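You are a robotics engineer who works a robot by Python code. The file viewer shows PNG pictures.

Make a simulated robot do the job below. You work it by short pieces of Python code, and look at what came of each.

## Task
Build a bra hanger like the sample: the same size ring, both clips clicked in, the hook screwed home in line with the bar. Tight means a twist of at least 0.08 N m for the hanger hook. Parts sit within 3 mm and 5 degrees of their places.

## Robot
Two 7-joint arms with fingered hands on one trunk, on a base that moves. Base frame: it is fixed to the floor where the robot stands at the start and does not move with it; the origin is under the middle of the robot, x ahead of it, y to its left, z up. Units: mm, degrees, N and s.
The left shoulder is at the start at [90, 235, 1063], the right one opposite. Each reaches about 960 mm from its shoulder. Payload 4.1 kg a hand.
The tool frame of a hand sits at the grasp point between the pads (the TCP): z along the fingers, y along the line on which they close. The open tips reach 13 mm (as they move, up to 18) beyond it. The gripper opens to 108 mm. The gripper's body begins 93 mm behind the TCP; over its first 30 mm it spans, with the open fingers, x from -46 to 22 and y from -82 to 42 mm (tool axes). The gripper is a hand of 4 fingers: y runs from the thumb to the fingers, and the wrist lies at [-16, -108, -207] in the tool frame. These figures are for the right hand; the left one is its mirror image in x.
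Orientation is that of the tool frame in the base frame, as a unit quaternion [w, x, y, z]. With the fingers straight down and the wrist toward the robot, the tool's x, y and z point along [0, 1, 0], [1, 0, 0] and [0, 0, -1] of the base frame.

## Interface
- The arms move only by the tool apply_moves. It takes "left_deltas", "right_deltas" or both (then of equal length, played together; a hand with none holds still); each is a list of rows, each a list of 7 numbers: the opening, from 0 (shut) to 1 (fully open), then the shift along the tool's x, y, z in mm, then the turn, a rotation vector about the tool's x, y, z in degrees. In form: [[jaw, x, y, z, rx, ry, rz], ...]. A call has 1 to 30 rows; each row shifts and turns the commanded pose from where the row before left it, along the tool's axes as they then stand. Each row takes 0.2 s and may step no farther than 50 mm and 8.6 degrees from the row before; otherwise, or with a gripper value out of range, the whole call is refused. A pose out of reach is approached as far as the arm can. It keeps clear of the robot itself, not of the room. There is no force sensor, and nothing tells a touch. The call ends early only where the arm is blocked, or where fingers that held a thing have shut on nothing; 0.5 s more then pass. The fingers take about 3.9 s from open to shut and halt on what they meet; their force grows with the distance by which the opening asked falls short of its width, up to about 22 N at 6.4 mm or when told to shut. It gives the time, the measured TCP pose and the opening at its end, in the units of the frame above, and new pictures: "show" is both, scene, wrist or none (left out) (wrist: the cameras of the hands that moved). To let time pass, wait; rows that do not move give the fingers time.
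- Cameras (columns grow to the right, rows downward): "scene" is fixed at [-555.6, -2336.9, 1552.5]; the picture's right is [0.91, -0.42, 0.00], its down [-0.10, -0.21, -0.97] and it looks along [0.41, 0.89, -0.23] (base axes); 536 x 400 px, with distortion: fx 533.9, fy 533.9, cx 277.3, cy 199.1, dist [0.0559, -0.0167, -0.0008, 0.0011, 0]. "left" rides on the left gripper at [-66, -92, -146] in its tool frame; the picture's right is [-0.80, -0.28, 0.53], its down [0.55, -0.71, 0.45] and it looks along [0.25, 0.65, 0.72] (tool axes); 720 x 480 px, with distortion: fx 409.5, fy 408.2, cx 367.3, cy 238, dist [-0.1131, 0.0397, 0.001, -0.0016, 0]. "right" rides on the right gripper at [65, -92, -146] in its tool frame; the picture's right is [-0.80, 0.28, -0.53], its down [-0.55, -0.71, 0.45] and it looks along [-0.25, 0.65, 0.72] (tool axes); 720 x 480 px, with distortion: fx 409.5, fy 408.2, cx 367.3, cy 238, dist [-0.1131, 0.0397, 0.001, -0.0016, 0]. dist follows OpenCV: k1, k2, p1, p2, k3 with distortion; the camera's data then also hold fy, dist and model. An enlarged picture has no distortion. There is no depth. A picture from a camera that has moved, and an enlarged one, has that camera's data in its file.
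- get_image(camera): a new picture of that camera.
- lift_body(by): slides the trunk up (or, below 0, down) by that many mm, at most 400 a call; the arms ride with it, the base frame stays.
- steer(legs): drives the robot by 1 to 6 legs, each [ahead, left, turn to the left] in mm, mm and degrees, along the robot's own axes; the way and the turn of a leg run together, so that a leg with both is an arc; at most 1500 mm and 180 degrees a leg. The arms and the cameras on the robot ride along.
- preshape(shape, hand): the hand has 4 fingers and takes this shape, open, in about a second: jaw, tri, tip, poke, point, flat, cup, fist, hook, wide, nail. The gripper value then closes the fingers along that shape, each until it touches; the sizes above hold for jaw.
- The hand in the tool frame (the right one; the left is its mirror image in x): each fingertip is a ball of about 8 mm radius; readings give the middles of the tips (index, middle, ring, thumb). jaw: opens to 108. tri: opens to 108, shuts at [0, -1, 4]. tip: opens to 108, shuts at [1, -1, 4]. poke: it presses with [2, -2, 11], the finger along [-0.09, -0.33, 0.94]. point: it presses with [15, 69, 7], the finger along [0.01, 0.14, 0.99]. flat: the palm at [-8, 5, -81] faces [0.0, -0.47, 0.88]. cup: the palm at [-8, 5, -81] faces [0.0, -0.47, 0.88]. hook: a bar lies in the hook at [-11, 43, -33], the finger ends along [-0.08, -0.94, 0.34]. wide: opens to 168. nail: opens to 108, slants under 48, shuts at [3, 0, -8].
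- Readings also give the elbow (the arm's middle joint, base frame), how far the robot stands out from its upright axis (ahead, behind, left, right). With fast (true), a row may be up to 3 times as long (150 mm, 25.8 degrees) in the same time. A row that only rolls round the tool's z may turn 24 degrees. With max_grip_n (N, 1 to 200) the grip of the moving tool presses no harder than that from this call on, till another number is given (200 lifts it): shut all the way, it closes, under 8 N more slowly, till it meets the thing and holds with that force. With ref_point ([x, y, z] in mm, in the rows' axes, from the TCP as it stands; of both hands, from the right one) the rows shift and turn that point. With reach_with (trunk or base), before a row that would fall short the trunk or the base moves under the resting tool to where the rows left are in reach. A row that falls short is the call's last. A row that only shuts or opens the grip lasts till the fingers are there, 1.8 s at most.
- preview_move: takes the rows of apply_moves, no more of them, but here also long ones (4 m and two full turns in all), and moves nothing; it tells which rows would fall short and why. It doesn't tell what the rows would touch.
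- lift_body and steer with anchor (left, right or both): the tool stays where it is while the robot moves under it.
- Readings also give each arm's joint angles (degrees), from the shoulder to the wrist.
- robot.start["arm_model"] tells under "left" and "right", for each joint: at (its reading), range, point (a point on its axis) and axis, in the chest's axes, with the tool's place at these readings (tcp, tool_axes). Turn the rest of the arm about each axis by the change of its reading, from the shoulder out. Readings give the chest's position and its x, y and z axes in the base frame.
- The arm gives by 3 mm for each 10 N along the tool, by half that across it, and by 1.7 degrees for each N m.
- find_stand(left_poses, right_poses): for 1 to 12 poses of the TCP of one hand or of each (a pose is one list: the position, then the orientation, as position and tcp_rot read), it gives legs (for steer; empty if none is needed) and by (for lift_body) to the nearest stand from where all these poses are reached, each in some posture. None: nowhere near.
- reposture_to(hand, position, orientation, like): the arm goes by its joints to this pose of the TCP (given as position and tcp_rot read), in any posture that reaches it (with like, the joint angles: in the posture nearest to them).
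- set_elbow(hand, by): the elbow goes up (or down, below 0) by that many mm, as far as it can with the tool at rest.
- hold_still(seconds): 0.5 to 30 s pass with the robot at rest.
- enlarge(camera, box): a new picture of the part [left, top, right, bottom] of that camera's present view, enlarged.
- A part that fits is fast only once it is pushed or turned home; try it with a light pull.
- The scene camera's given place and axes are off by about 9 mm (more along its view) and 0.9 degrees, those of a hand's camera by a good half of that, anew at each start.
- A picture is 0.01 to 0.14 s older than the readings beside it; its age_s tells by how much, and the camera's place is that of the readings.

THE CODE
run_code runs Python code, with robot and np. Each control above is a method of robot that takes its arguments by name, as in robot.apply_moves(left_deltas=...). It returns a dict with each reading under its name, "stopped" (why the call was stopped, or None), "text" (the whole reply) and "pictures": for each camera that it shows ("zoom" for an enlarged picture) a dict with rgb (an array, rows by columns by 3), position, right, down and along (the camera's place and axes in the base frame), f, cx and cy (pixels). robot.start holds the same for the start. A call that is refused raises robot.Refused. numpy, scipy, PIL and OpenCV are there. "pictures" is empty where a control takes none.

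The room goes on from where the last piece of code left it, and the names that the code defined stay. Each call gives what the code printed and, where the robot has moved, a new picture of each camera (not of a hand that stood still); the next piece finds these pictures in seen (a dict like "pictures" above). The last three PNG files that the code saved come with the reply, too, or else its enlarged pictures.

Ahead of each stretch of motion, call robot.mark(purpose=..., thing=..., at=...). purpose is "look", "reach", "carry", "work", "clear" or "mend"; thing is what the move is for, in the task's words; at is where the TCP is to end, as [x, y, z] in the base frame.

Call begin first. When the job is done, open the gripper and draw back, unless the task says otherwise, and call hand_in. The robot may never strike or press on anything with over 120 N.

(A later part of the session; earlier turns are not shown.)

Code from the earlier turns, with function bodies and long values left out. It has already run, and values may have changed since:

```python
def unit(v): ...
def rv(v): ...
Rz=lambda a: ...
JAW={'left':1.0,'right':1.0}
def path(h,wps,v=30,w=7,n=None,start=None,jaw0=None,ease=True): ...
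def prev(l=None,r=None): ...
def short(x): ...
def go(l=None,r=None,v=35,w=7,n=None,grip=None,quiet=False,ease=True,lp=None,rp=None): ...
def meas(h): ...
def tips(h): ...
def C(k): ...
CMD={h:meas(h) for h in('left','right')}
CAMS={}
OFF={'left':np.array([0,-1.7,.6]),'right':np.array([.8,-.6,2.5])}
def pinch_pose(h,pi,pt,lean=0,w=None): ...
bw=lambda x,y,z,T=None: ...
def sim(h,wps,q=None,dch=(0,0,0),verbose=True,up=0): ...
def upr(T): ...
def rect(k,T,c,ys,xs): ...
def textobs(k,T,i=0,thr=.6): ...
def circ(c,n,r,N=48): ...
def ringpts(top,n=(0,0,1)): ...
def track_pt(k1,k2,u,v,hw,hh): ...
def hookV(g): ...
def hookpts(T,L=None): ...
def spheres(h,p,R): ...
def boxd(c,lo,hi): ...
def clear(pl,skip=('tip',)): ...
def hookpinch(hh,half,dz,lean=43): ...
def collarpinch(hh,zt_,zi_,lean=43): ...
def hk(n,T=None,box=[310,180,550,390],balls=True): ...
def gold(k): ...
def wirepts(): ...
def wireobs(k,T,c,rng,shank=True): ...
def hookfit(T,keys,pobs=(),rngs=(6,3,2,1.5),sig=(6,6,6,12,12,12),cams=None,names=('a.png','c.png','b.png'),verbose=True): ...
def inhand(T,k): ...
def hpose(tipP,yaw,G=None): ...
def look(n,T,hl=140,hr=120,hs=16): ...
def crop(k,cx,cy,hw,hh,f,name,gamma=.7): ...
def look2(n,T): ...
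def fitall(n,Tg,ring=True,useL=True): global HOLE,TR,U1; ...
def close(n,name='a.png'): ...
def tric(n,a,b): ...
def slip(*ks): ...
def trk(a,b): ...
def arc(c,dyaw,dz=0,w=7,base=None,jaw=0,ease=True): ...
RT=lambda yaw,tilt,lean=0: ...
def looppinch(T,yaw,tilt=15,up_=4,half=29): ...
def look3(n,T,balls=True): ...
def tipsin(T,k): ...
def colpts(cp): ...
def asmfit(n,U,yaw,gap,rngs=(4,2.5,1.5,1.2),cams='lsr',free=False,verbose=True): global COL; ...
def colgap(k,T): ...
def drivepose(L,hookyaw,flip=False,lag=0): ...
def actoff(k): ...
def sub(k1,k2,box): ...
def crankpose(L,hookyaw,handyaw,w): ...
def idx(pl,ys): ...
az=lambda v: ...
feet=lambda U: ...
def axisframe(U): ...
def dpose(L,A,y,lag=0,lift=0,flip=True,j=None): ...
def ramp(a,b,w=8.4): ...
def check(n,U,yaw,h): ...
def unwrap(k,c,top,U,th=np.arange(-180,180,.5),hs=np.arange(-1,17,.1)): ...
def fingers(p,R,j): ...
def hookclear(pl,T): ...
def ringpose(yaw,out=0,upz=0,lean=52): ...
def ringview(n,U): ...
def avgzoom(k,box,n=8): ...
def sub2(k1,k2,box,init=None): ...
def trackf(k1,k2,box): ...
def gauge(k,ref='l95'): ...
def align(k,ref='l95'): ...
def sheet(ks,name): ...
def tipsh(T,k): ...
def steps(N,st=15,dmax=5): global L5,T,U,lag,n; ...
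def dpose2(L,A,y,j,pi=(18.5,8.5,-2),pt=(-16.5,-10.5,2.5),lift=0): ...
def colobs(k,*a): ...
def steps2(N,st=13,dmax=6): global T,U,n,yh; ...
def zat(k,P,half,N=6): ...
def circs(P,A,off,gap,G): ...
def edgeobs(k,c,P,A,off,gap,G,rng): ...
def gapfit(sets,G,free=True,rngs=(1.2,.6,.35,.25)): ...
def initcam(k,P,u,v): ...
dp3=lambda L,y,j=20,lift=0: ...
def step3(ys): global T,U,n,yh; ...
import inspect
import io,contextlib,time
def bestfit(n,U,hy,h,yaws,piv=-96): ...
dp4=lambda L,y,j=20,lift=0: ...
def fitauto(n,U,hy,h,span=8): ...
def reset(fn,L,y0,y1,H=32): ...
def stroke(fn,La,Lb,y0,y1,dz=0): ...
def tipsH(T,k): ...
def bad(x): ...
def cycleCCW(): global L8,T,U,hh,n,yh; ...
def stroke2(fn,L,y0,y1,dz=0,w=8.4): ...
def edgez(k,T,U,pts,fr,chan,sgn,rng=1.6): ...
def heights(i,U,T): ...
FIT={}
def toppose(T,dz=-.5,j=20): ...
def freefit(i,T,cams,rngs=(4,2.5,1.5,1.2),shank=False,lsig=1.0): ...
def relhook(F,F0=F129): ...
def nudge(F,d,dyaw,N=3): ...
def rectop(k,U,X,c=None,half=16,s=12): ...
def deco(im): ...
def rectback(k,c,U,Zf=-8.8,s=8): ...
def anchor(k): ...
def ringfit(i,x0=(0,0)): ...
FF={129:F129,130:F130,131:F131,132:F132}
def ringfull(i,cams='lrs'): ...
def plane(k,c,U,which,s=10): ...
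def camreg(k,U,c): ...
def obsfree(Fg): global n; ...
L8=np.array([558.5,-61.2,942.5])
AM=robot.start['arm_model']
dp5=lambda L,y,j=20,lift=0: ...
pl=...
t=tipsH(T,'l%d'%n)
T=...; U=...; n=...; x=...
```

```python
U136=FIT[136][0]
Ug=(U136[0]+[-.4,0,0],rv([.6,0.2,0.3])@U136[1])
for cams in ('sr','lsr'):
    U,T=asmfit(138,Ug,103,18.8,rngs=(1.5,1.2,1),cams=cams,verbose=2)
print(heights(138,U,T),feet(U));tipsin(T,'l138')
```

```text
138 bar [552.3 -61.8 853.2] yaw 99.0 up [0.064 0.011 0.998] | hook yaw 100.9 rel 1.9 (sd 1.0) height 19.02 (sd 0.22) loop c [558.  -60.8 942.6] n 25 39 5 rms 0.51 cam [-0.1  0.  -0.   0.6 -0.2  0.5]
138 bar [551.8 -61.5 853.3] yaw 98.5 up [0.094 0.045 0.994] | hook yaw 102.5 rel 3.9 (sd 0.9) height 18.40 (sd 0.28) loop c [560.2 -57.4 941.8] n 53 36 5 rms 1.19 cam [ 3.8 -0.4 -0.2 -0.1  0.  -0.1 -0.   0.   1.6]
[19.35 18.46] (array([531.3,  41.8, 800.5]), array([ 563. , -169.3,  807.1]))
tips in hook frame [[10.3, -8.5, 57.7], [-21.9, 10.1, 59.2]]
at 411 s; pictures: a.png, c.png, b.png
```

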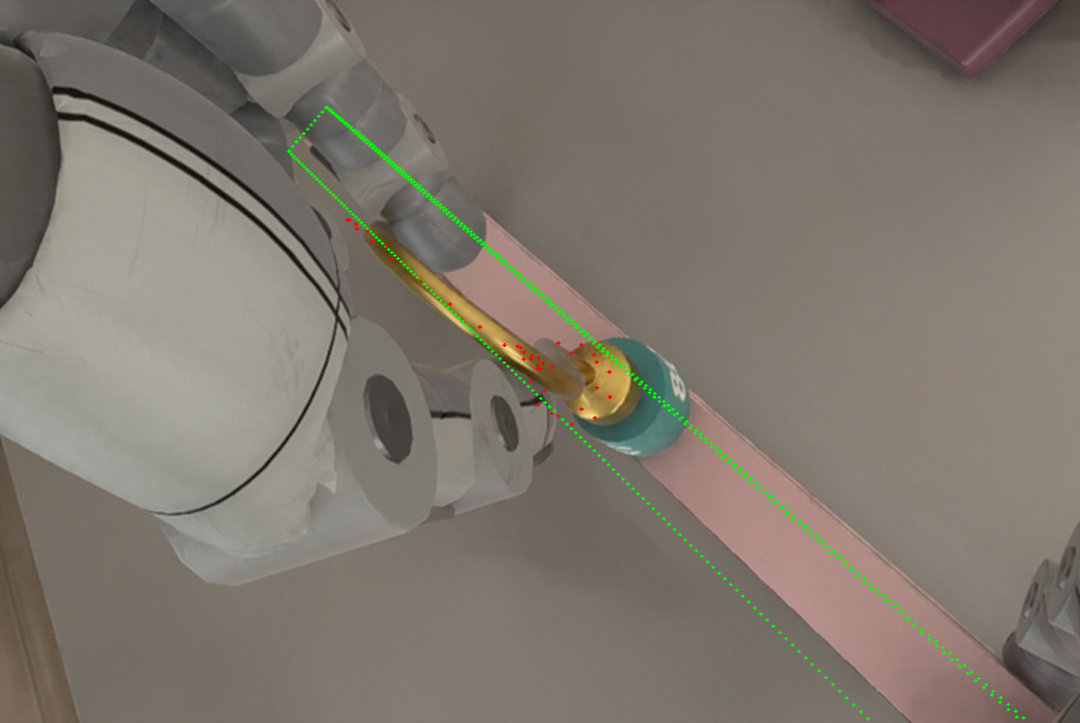

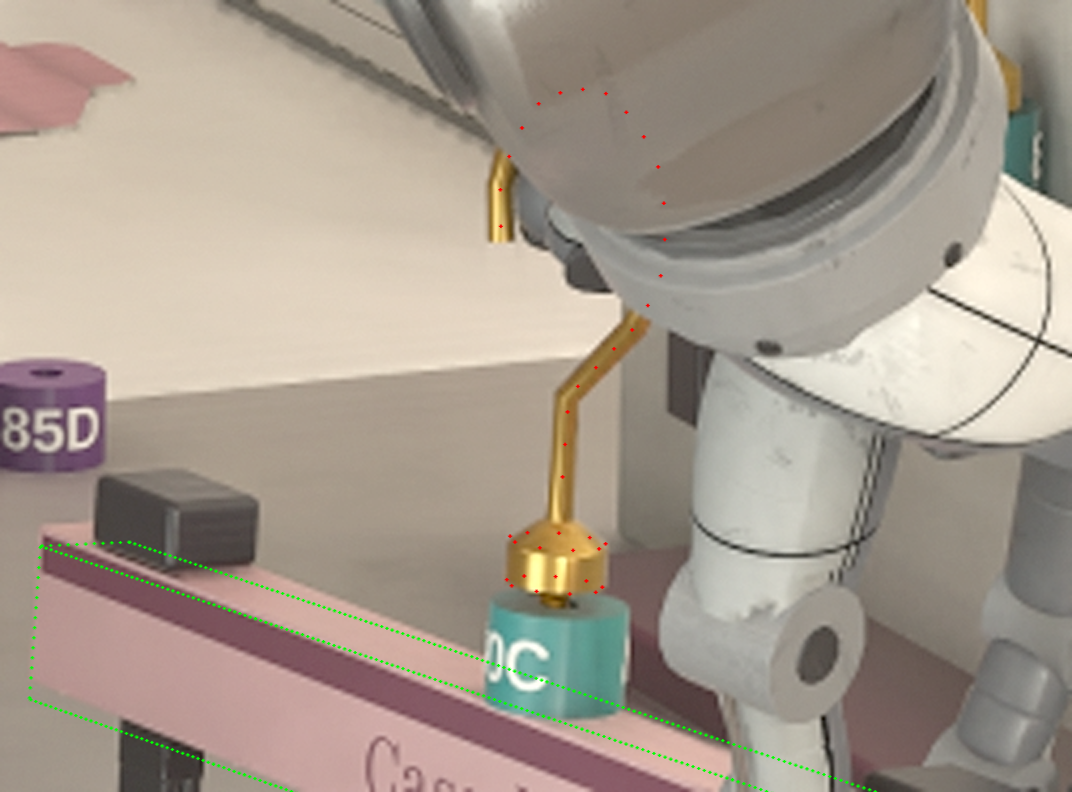

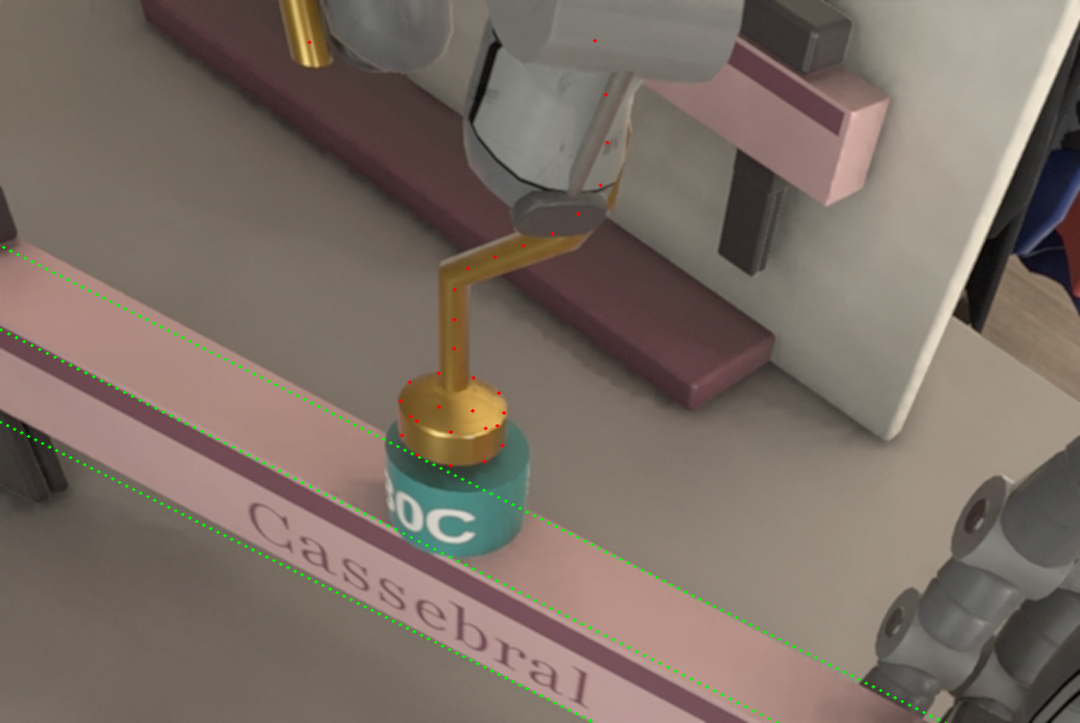

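```python
U,T=asmfit(138,Ug,101,18.8,rngs=(1.5,1.2,1),cams='sr')
fa,fb=feet(U);axf=unit((fa-fb)*[1,1,0]);c0=(fa+fb)/2
ang=-np.degrees(U[1][:,0]@np.cross(axf,[0,0,1]));print('roll',ang)
def rolled(P,t): Q=rv(axf*ang*t);return (c0+Q@(P[0]-c0),Q@P[1])
Un,Tn=rolled(U,1),rolled(T,1);print(Un[1][:,0],bw(0,0,57.8,Tn))
def hangpose(T,z,j=0,X=-1.8,sg=-1,dyaw=0):
    P=bw(X,0,z,T);Y=sg*Rz(dyaw)@unit(T[1][:,1]*[1,1,0]);p,R,_=pinch_pose('left',P+7.5*Y,P-7.5*Y);return p,R,j/108
OFF['left']=np.array([0.,1.0,-0.5])
pl=path('left',[hangpose(T,61,20)],w=7.5);N=len(pl);ts=np.clip((np.arange(1,N+1)-3)/(N-3),0,1);ts=ts*ts*(3-2*ts)
dL=hangpose(Tn,61)[0]-hangpose(T,61)[0]
print(hookclear(pl,T),[round(az(a[1][:,1])) for a in pl])
pl=[(p_+dL*t,R_,j) for (p_,R_,j),t in zip(pl,ts)];pr=[rolled(CMD['right'],t)+(JAW['right'],) for t in ts]
print(short(prev(l=pl,r=pr)),pr[-1][0]-CMD['right'][0],JAW['right'])
```

```text
138 bar [552.3 -61.8 853.2] yaw 98.9 up [0.065 0.013 0.998] | hook yaw 100.9 rel 2.0 (sd 1.0) height 19.02 (sd 0.22) loop c [558.1 -60.7 942.6] n 25 39 5 rms 0.51 cam [-0.1  0.  -0.   0.5 -0.2  0.5]
roll -3.779242966181294
[-0.     0.003  1.   ] [548.995 -62.085 942.92 ]
[(0, 'itip'), (3, 'itip'), (5, 'itip'), (7, 'itip'), (9, 'itip'), (11, 'iDIP'), (12, 'iDIP'), (12, 'midD'), (13, 'iDIP'), (13, 'iDIP')] [71, 64, 57, 50, 42, 35, 28, 21, 14, 10]
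every row is in reach [-3.147 -0.494  0.264] 0
at 411 s; pictures: scene, a.png, c.png
```

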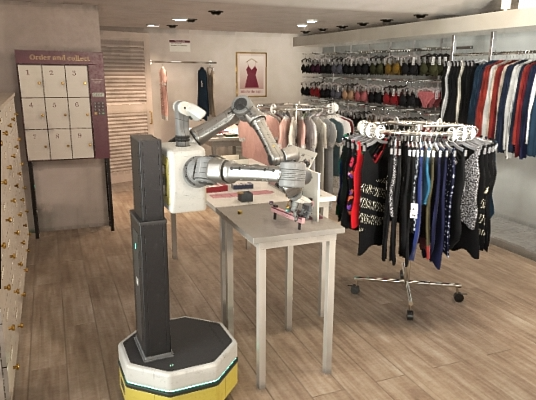

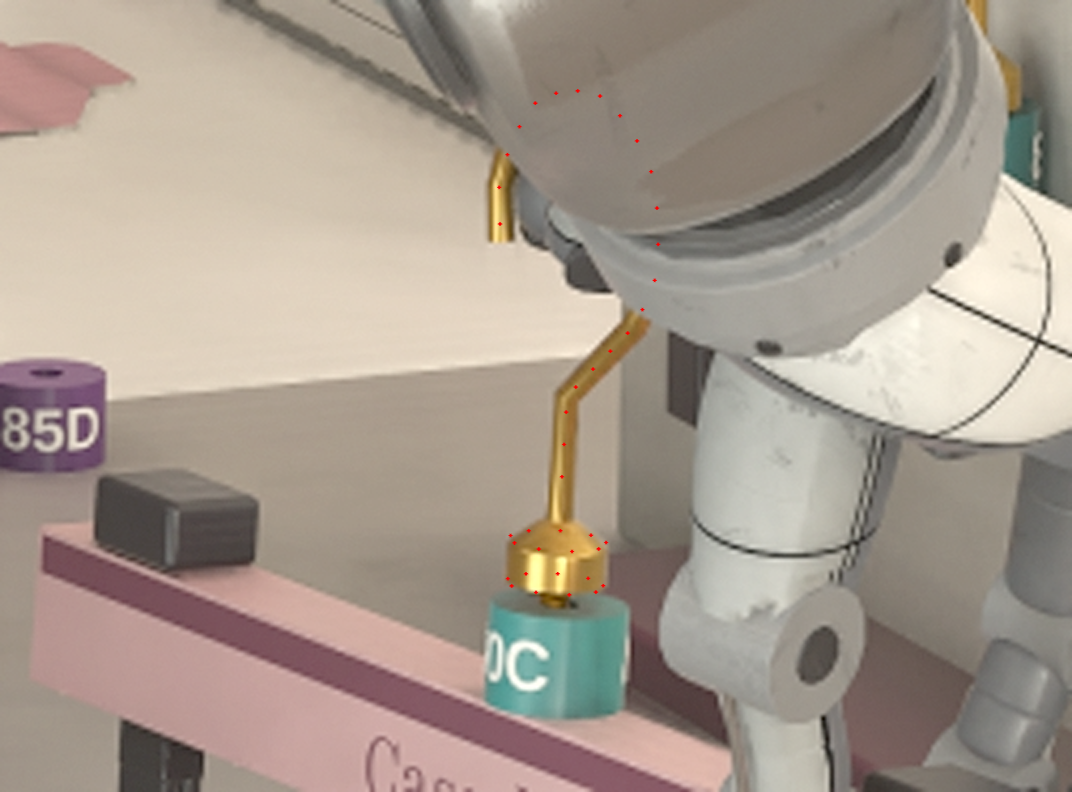

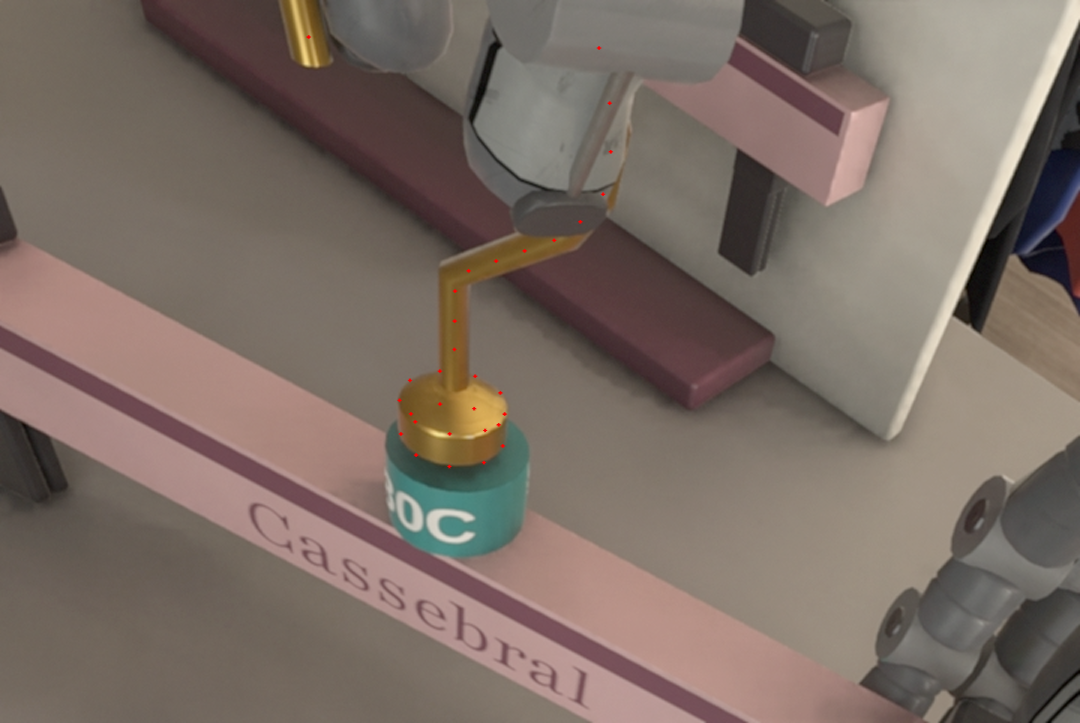

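```python
robot.mark(purpose='mend',thing='hanger hook: lift it off the thread and start it in line with the bar',at=pl[-1][0].tolist())
x=go(lp=pl,rp=pr)
assert not bad(x)
look3(n,Tn);U,T=fitauto(n,Un,101,18.9);FIT[n]=(U,T);print(heights(n,U,T));t=tipsH(T,'l%d'%n);n+=1
```

```text
t 413.6 left pos [549.4 -63.8 950.5] err [0.196 0.361 0.312] rot err [0.06, 0.15, -0.23] w 20.1 
  q [134.6, 22.1, -123.5, 124.9, 68.1, -56.3, 144.6] elbow [368.1, 158.2, 1403.0] chest [4.9, -2.7, 1119.8] 
  tips [[-0.2, 17.7, 4.4], [9.5, -3.6, -49.8], [26.8, -7.9, -60.7], [1.2, -19.4, 2.7]]
t 413.6 right pos [ 566.5 -155.2  854.9] err [0.441 0.207 2.986] rot err [-0.05, 0.3, 0.43] w 12.7 
  q [70.6, 71.6, -76.4, 119.5, -128.1, 44.2, -107.3] elbow [322.7, -538.0, 1149.9] chest [4.9, -2.7, 1119.8] 
  tips [[7.7, 13.1, 2.9], [-9.2, 11.9, 3.9], [-27.3, 10.0, -2.1], [0.3, -17.5, 3.1]]
139 bar [550.9 -63.1 853.7] yaw 97.5 up [0.001 0.012 1.   ] | hook yaw 99.6 rel 2.2 (sd 1.0) height 18.73 (sd 0.29) loop c [551. -62. 943.] n 58 37 7 rms 0.50 cam [-0.7  1.6  0.5  0.  -0.  -0.1  0.4 -0.6  0.5]
tips in hook frame [[0.0, -15.6, 62.9], [1.2, 21.5, 61.4]]
actual-cmd [-0.5  1.9  0.8] gap measure 20.15 (array([537. ,  42.2, 802.7]), array([ 564.7, -169.6,  805.2]))
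yaw err L -0.23 R 0.43 w 20.1
[19.28 18.85]
at 414 s; pictures: scene, right, left, a.png, c.png, b.png
```

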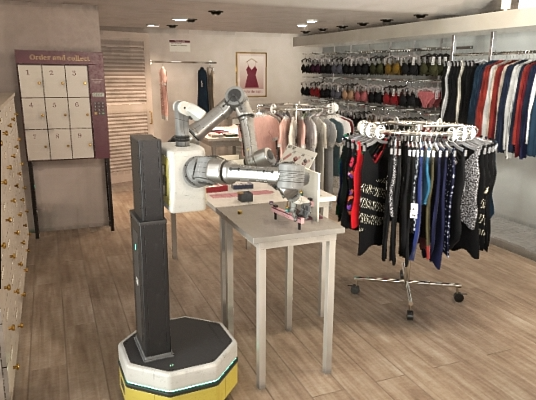

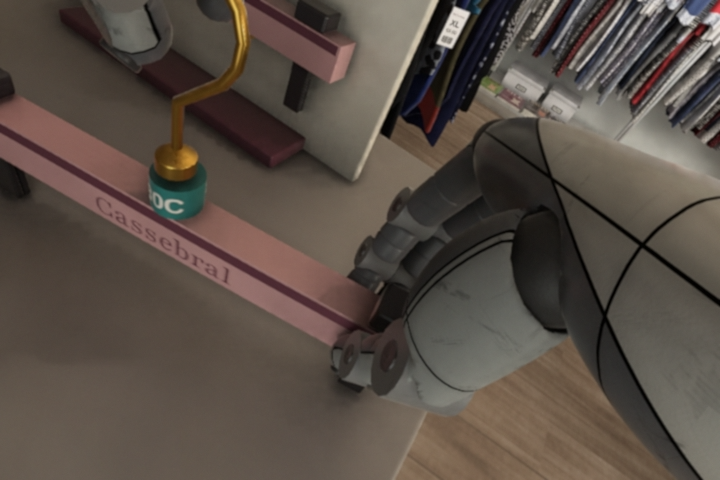

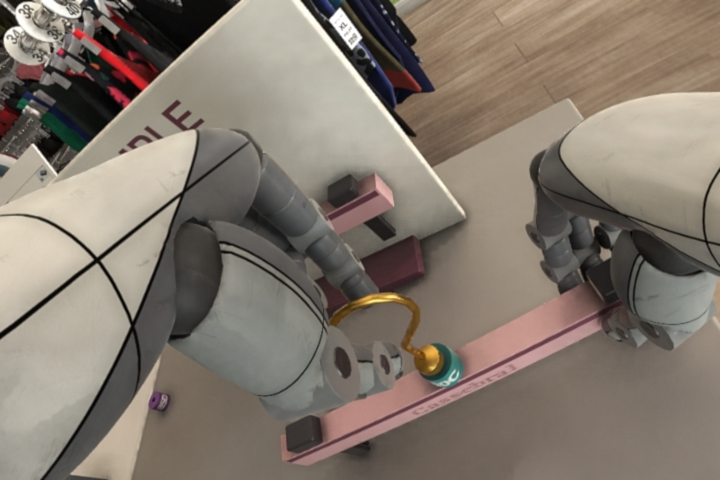

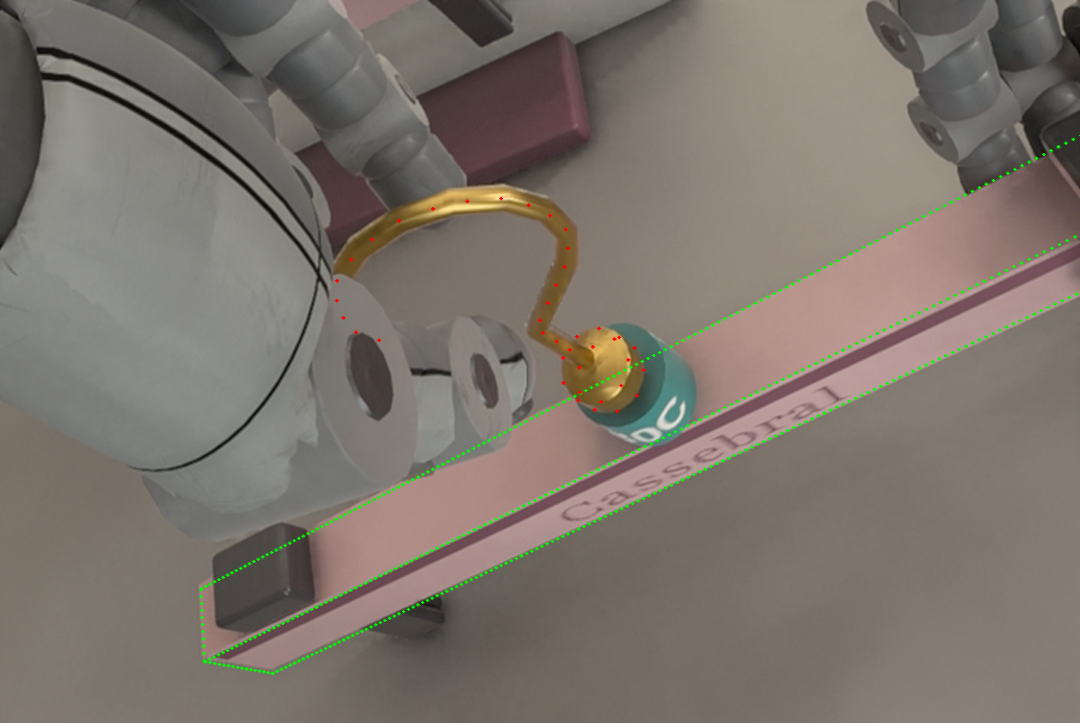

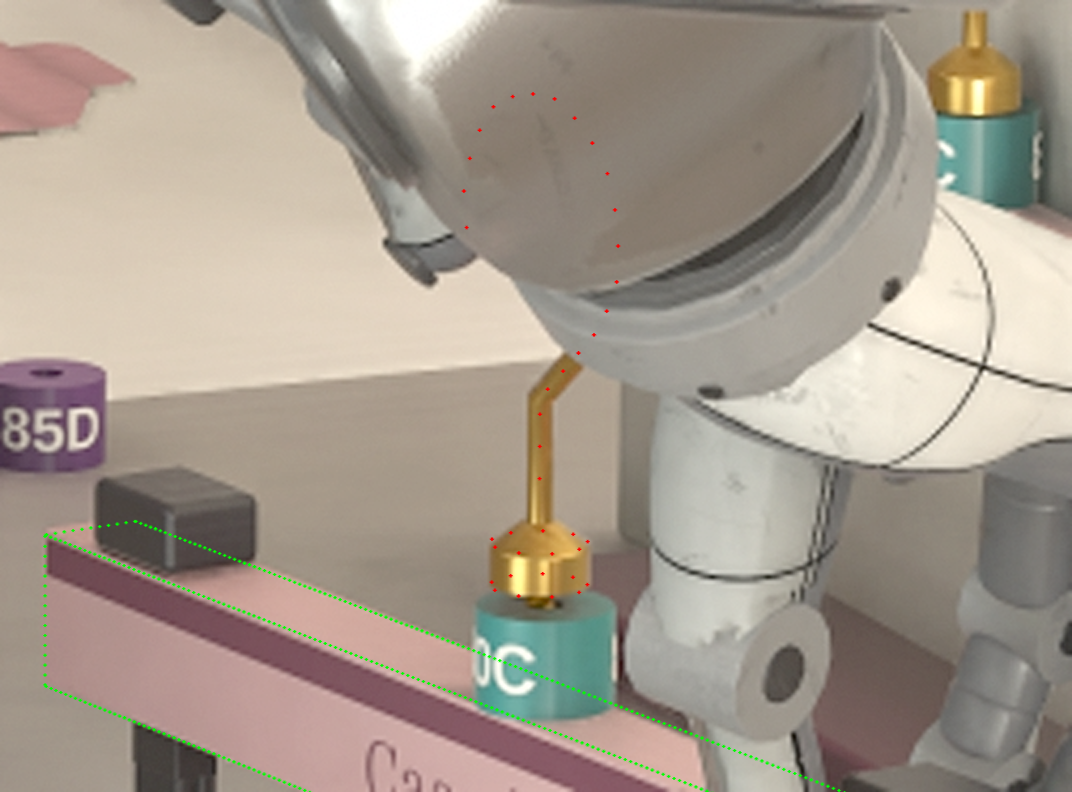

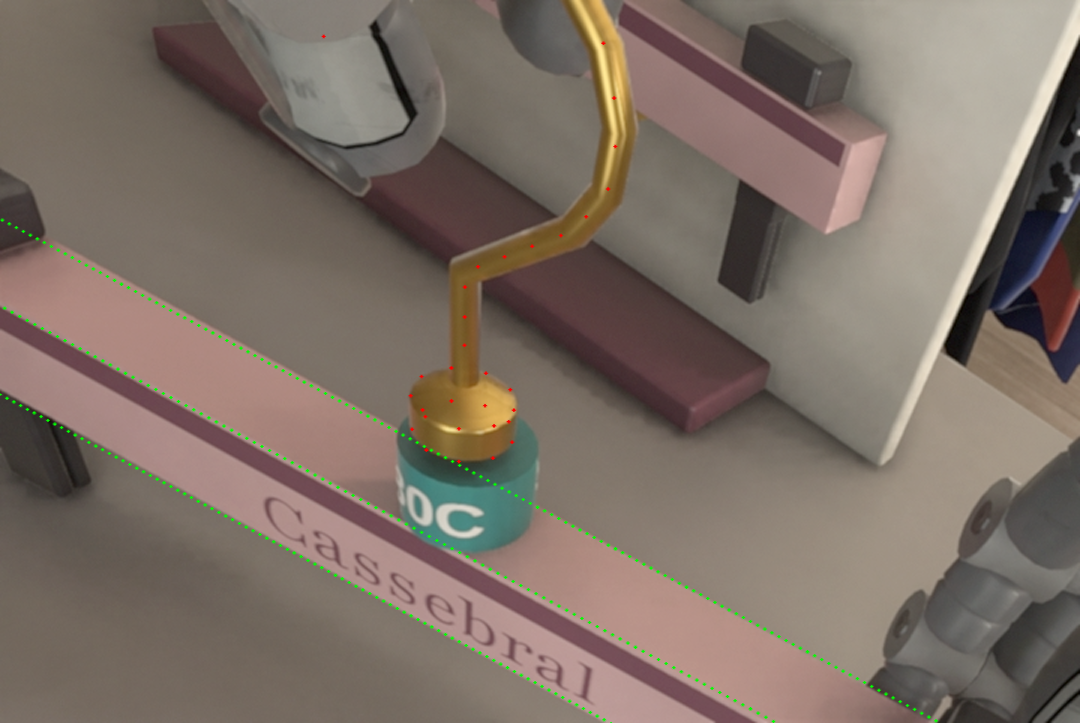

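```python
U139,T139=U,T;A=T[1];p,R=CMD['left'];cs={c:CAMS[c+'139']['position']-C(c+'139')['position'] for c in 'lsr'}
F129=freefit(139,T139,cs)
pl=[(p+A@[-1.2,-2,0],R,14/108),(p+A@[-2.4,-3.7,.5],R,0)]+[(p+A@[-2.4,-3.7,z],R,0) for z in(2,4,6,7.3)]
x=go(lp=pl,grip=6)
if bad(x): CMD['left']=meas('left')
F=obsfree((F129[0]+[0,0,1.5],F129[1]));print(heights(n-1,U139,F))
```

```text
139 n 58 37 rms 0.45 lcam [-0.  -0.2  0.2]
t 415.3 left pos [552.8 -66.6 957.6] err [-0.461 -0.779  0.096] rot err [0.05, 0.15, -0.07] w 0.2 
  q [135.0, 22.4, -123.0, 124.1, 69.4, -56.1, 143.0] elbow [370.0, 160.1, 1405.7] chest [5.0, -2.8, 1119.8] 
  tips [[-2.4, 3.7, 4.7], [8.7, -3.4, -55.8], [27.2, -7.4, -61.5], [-1.0, -8.0, 2.4]]
140 n 50 38 rms 0.48 lcam [ 1.1 -2.6 -0.3]
origin [-0.1   0.19  1.29] tip [0.15 0.12 1.29] top [-0.89  0.41  1.29] rot [-0.16 -0.58  0.73]
tips in hook frame [[-7.6, -5.5, 66.8], [-6.2, 6.4, 68.1]]
ring [-0.83 -0.85  1.25 -0.99 -1.32]
[19.5  19.07]
at 415 s; pictures: scene, left, a.png, c.png, b.png
```

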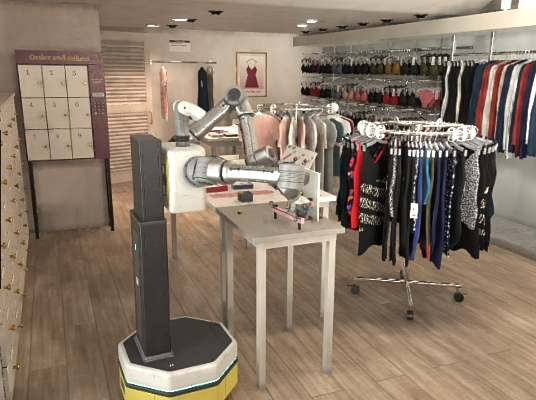

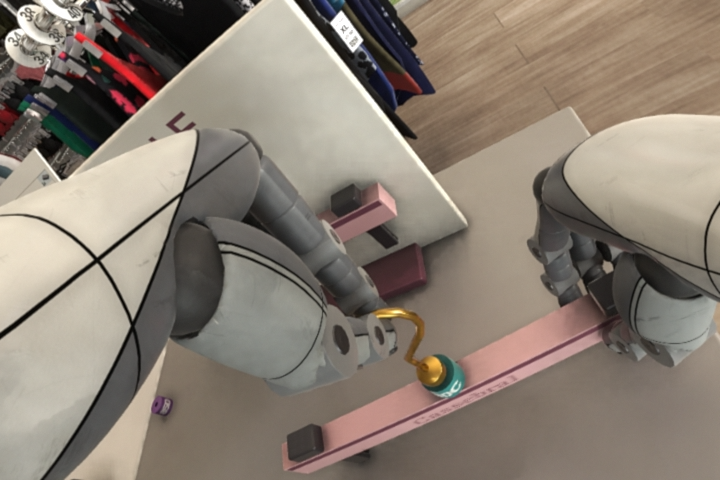

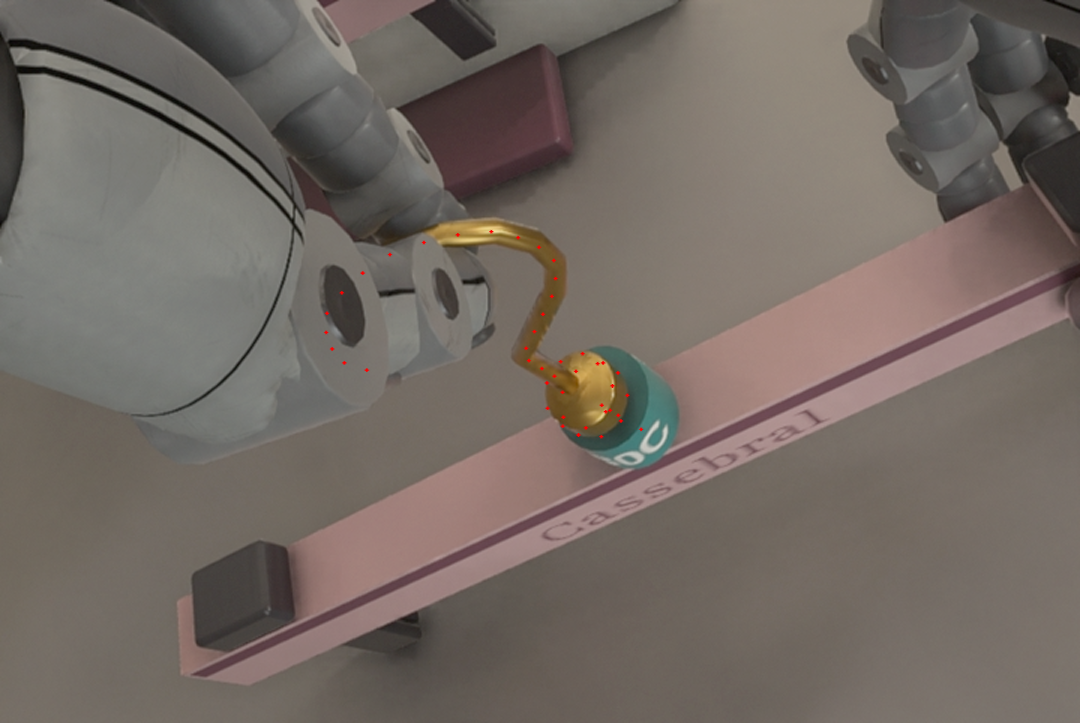

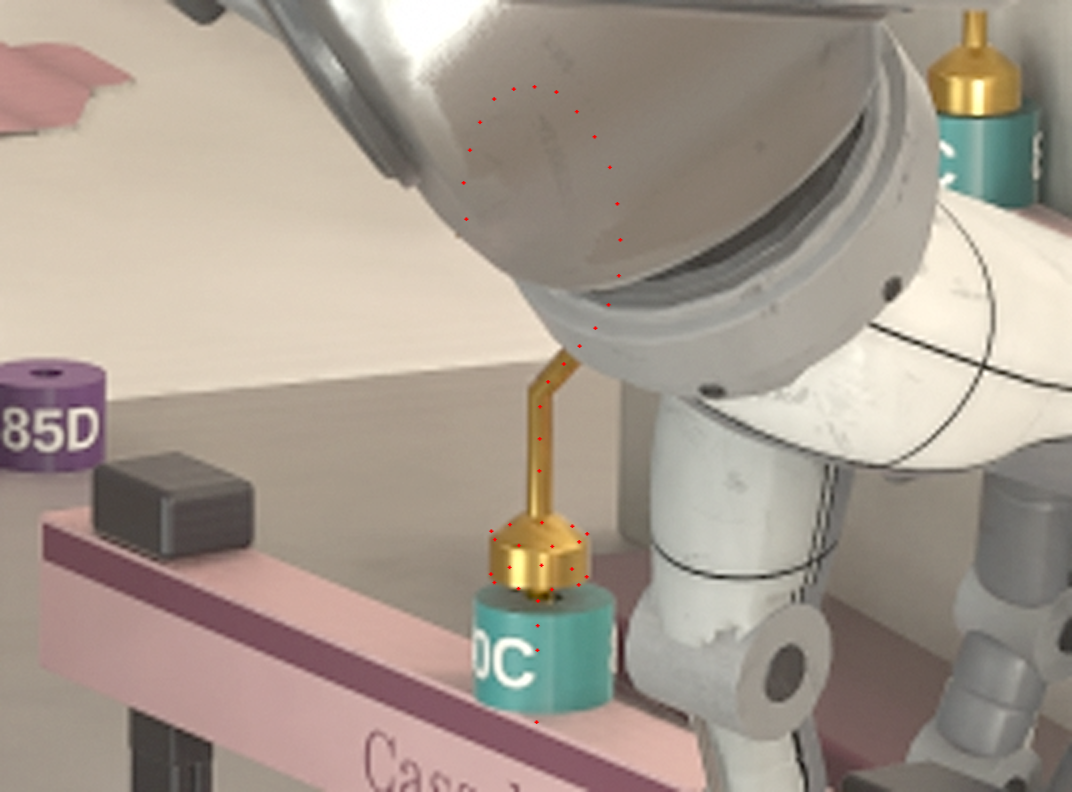

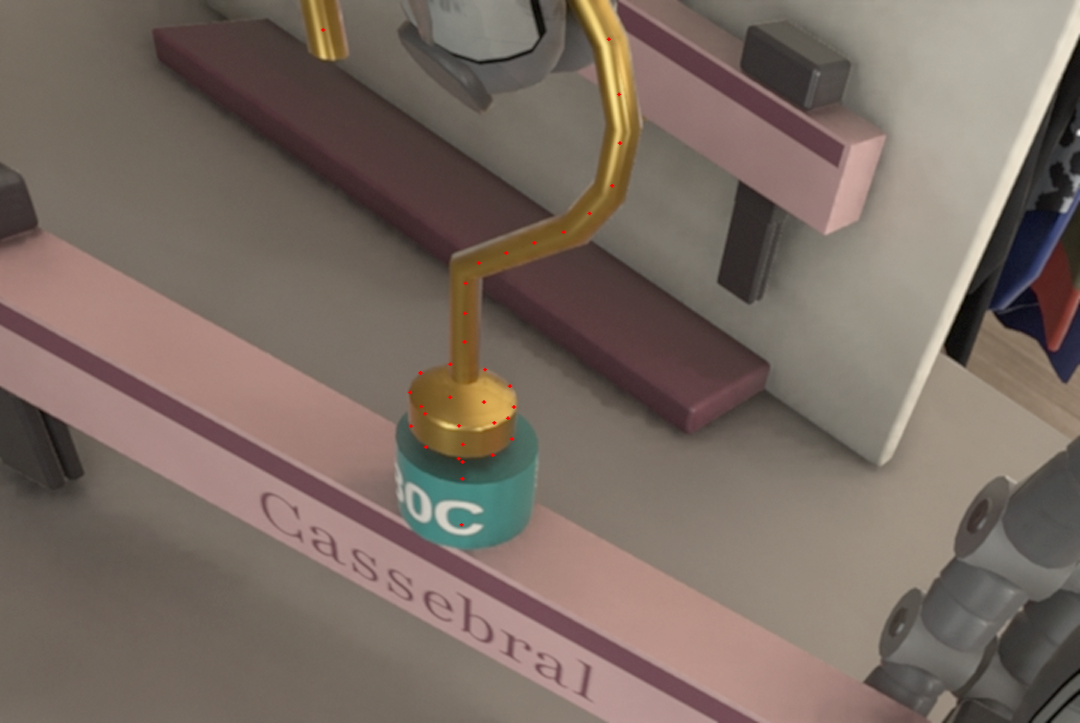

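```python
F140=F;p,R=CMD['left'];c=bw(0,0,70,F);zax=np.array([0,0,1.])
pB=p+A@[4.5,-1,1.6];ys=ramp(0,50,6.5)
pl=[(c+Rz(a)@(p+(pB-p)*min(1,(i+1)/3)-c),Rz(a)@R,0) for i,a in enumerate(ys)]
print(short(prev(l=pl)))
x=go(lp=pl);RB=R;cB=c
if bad(x): CMD['left']=meas('left')
look3(n,T139)
```

```text
every row is in reach
t 417.6 left pos [550.6 -60.5 958.4] err [-0.759 -0.786 -0.648] rot err [-0.13, 0.35, -0.17] w 0.2 
  q [131.7, 12.3, -113.0, 103.3, 110.3, -81.5, 158.2] elbow [375.6, 98.3, 1367.6] chest [4.3, -1.1, 1119.6] 
  tips [[-2.4, 3.7, 4.7], [8.4, -3.1, -63.8], [26.8, -4.7, -70.0], [-1.0, -8.0, 2.4]]
at 418 s; pictures: scene, left, a.png, b.png, c.png
```

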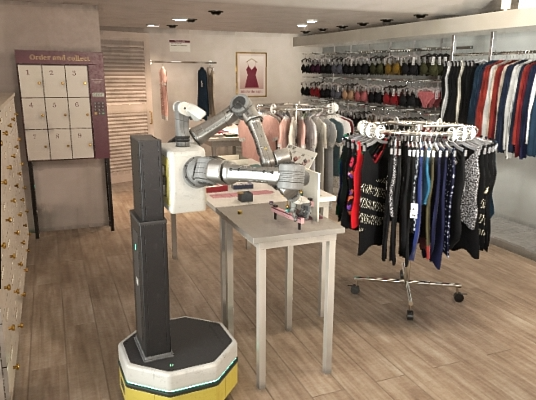

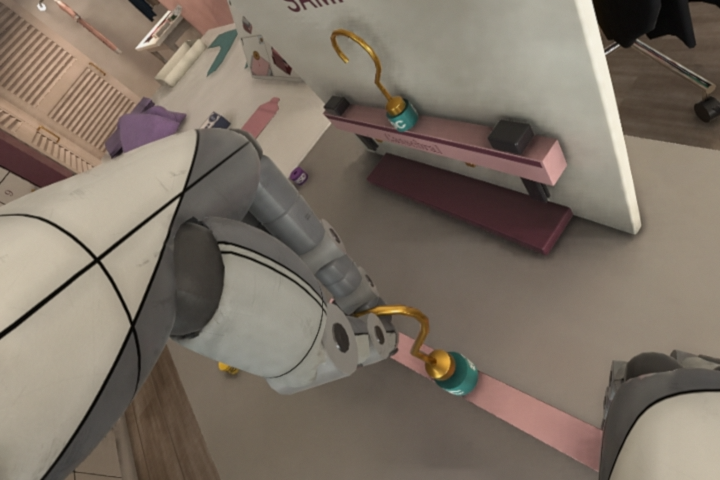

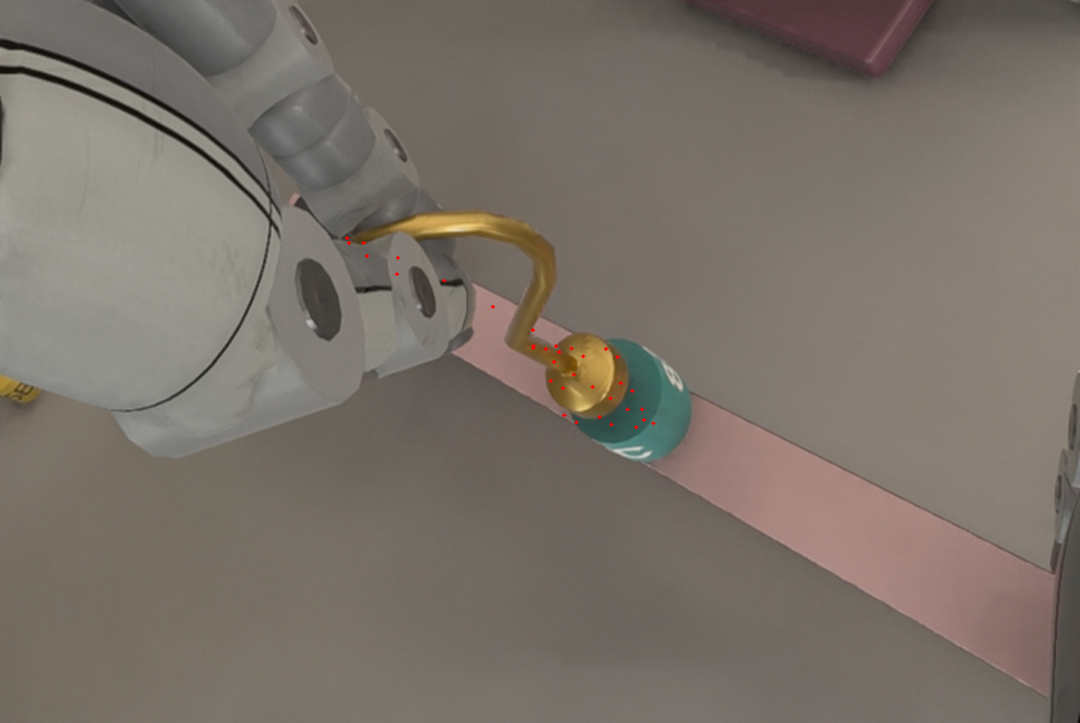

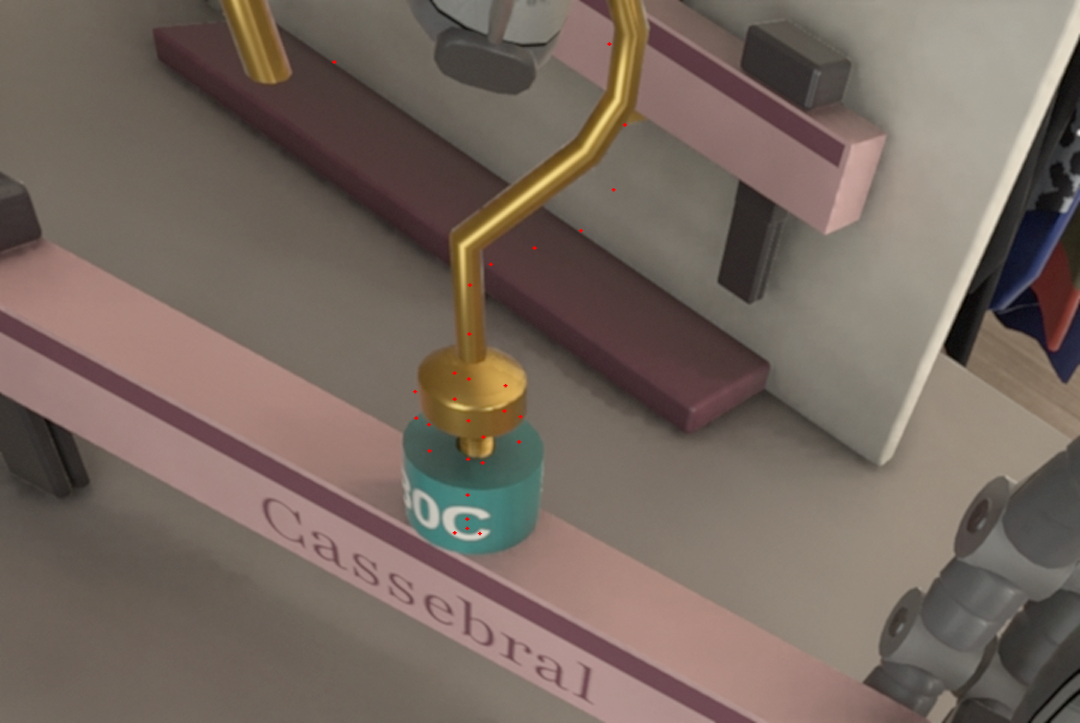

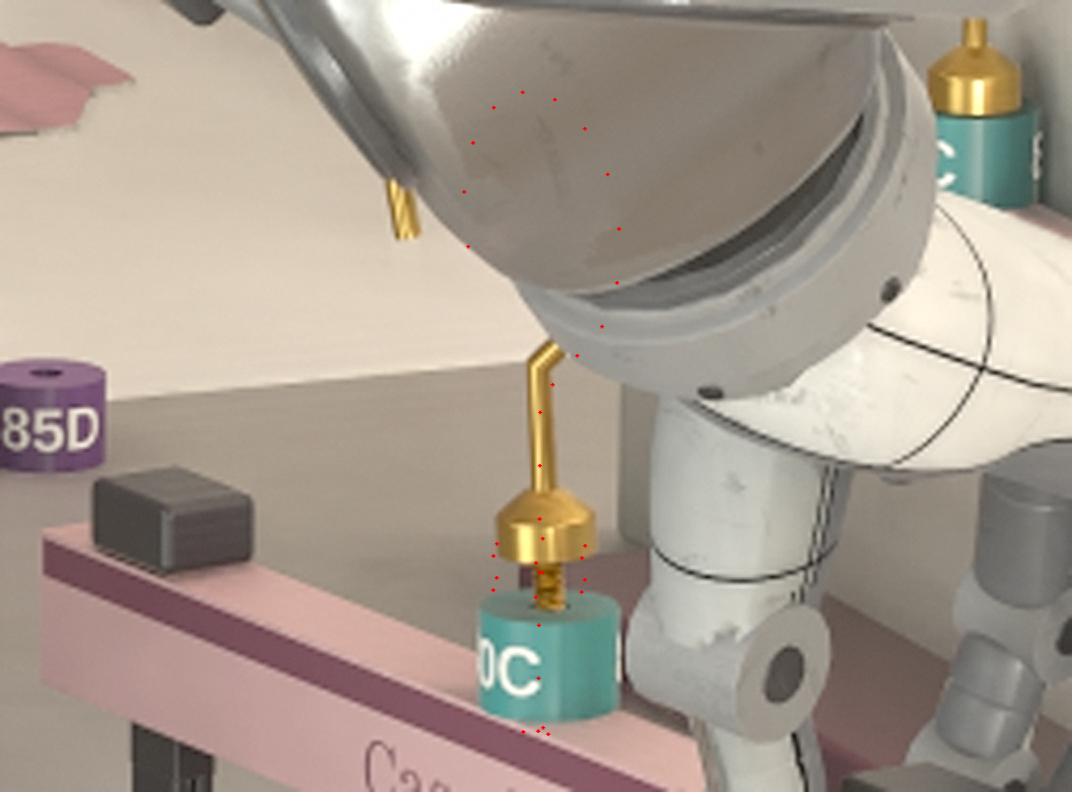

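```python
F=freefit(n,(F129[0]+A@[-1,-.5,5],Rz(42)@F129[1]),cs,rngs=(6,4,2.5,1.5,1.2));relhook(F,F129);tipsin(F,'l%d'%n);FF[n]=F
print('ring',ringfull(n)[0][:5]-[.28,0,-.5,-.6,-1.3],'before',ringfull(139)[0][:5]-[.28,0,-.5,-.6,-1.3])
def barshift(i,ref=139,Uref=None):
    Uref=Uref or U139
    with contextlib.redirect_stdout(io.StringIO()): a=camreg('r%d'%ref,Uref,CAMS['r%d'%ref]);b=camreg('r%d'%i,Uref,CAMS['r%d'%ref])
    d=a['position']-b['position'];w=unit(Uref[0]-a['position']);d=d-w*d[2]/w[2];return np.round(d@F129[1],2)
print('bar shift',barshift(n));n+=1
```

```text
141 n 47 38 rms 0.49 lcam [ 0.8 -1.1 -0.7]
origin [-1.05 -1.17  5.22] tip [-1.86 -2.24  5.26] top [1.63 2.35 5.09] rot [-1.7   2.87 44.13]
tips in hook frame [[-2.4, -6.0, 63.3], [-2.4, 5.9, 64.6]]
ring [-1.05 -1.83 -0.37 -0.45  0.19] before [-0.85 -0.94  0.01 -0.57 -0.83]
bar shift [0.16 0.14 0.  ]
at 418 s; pictures: a.png, c.png, b.png
```

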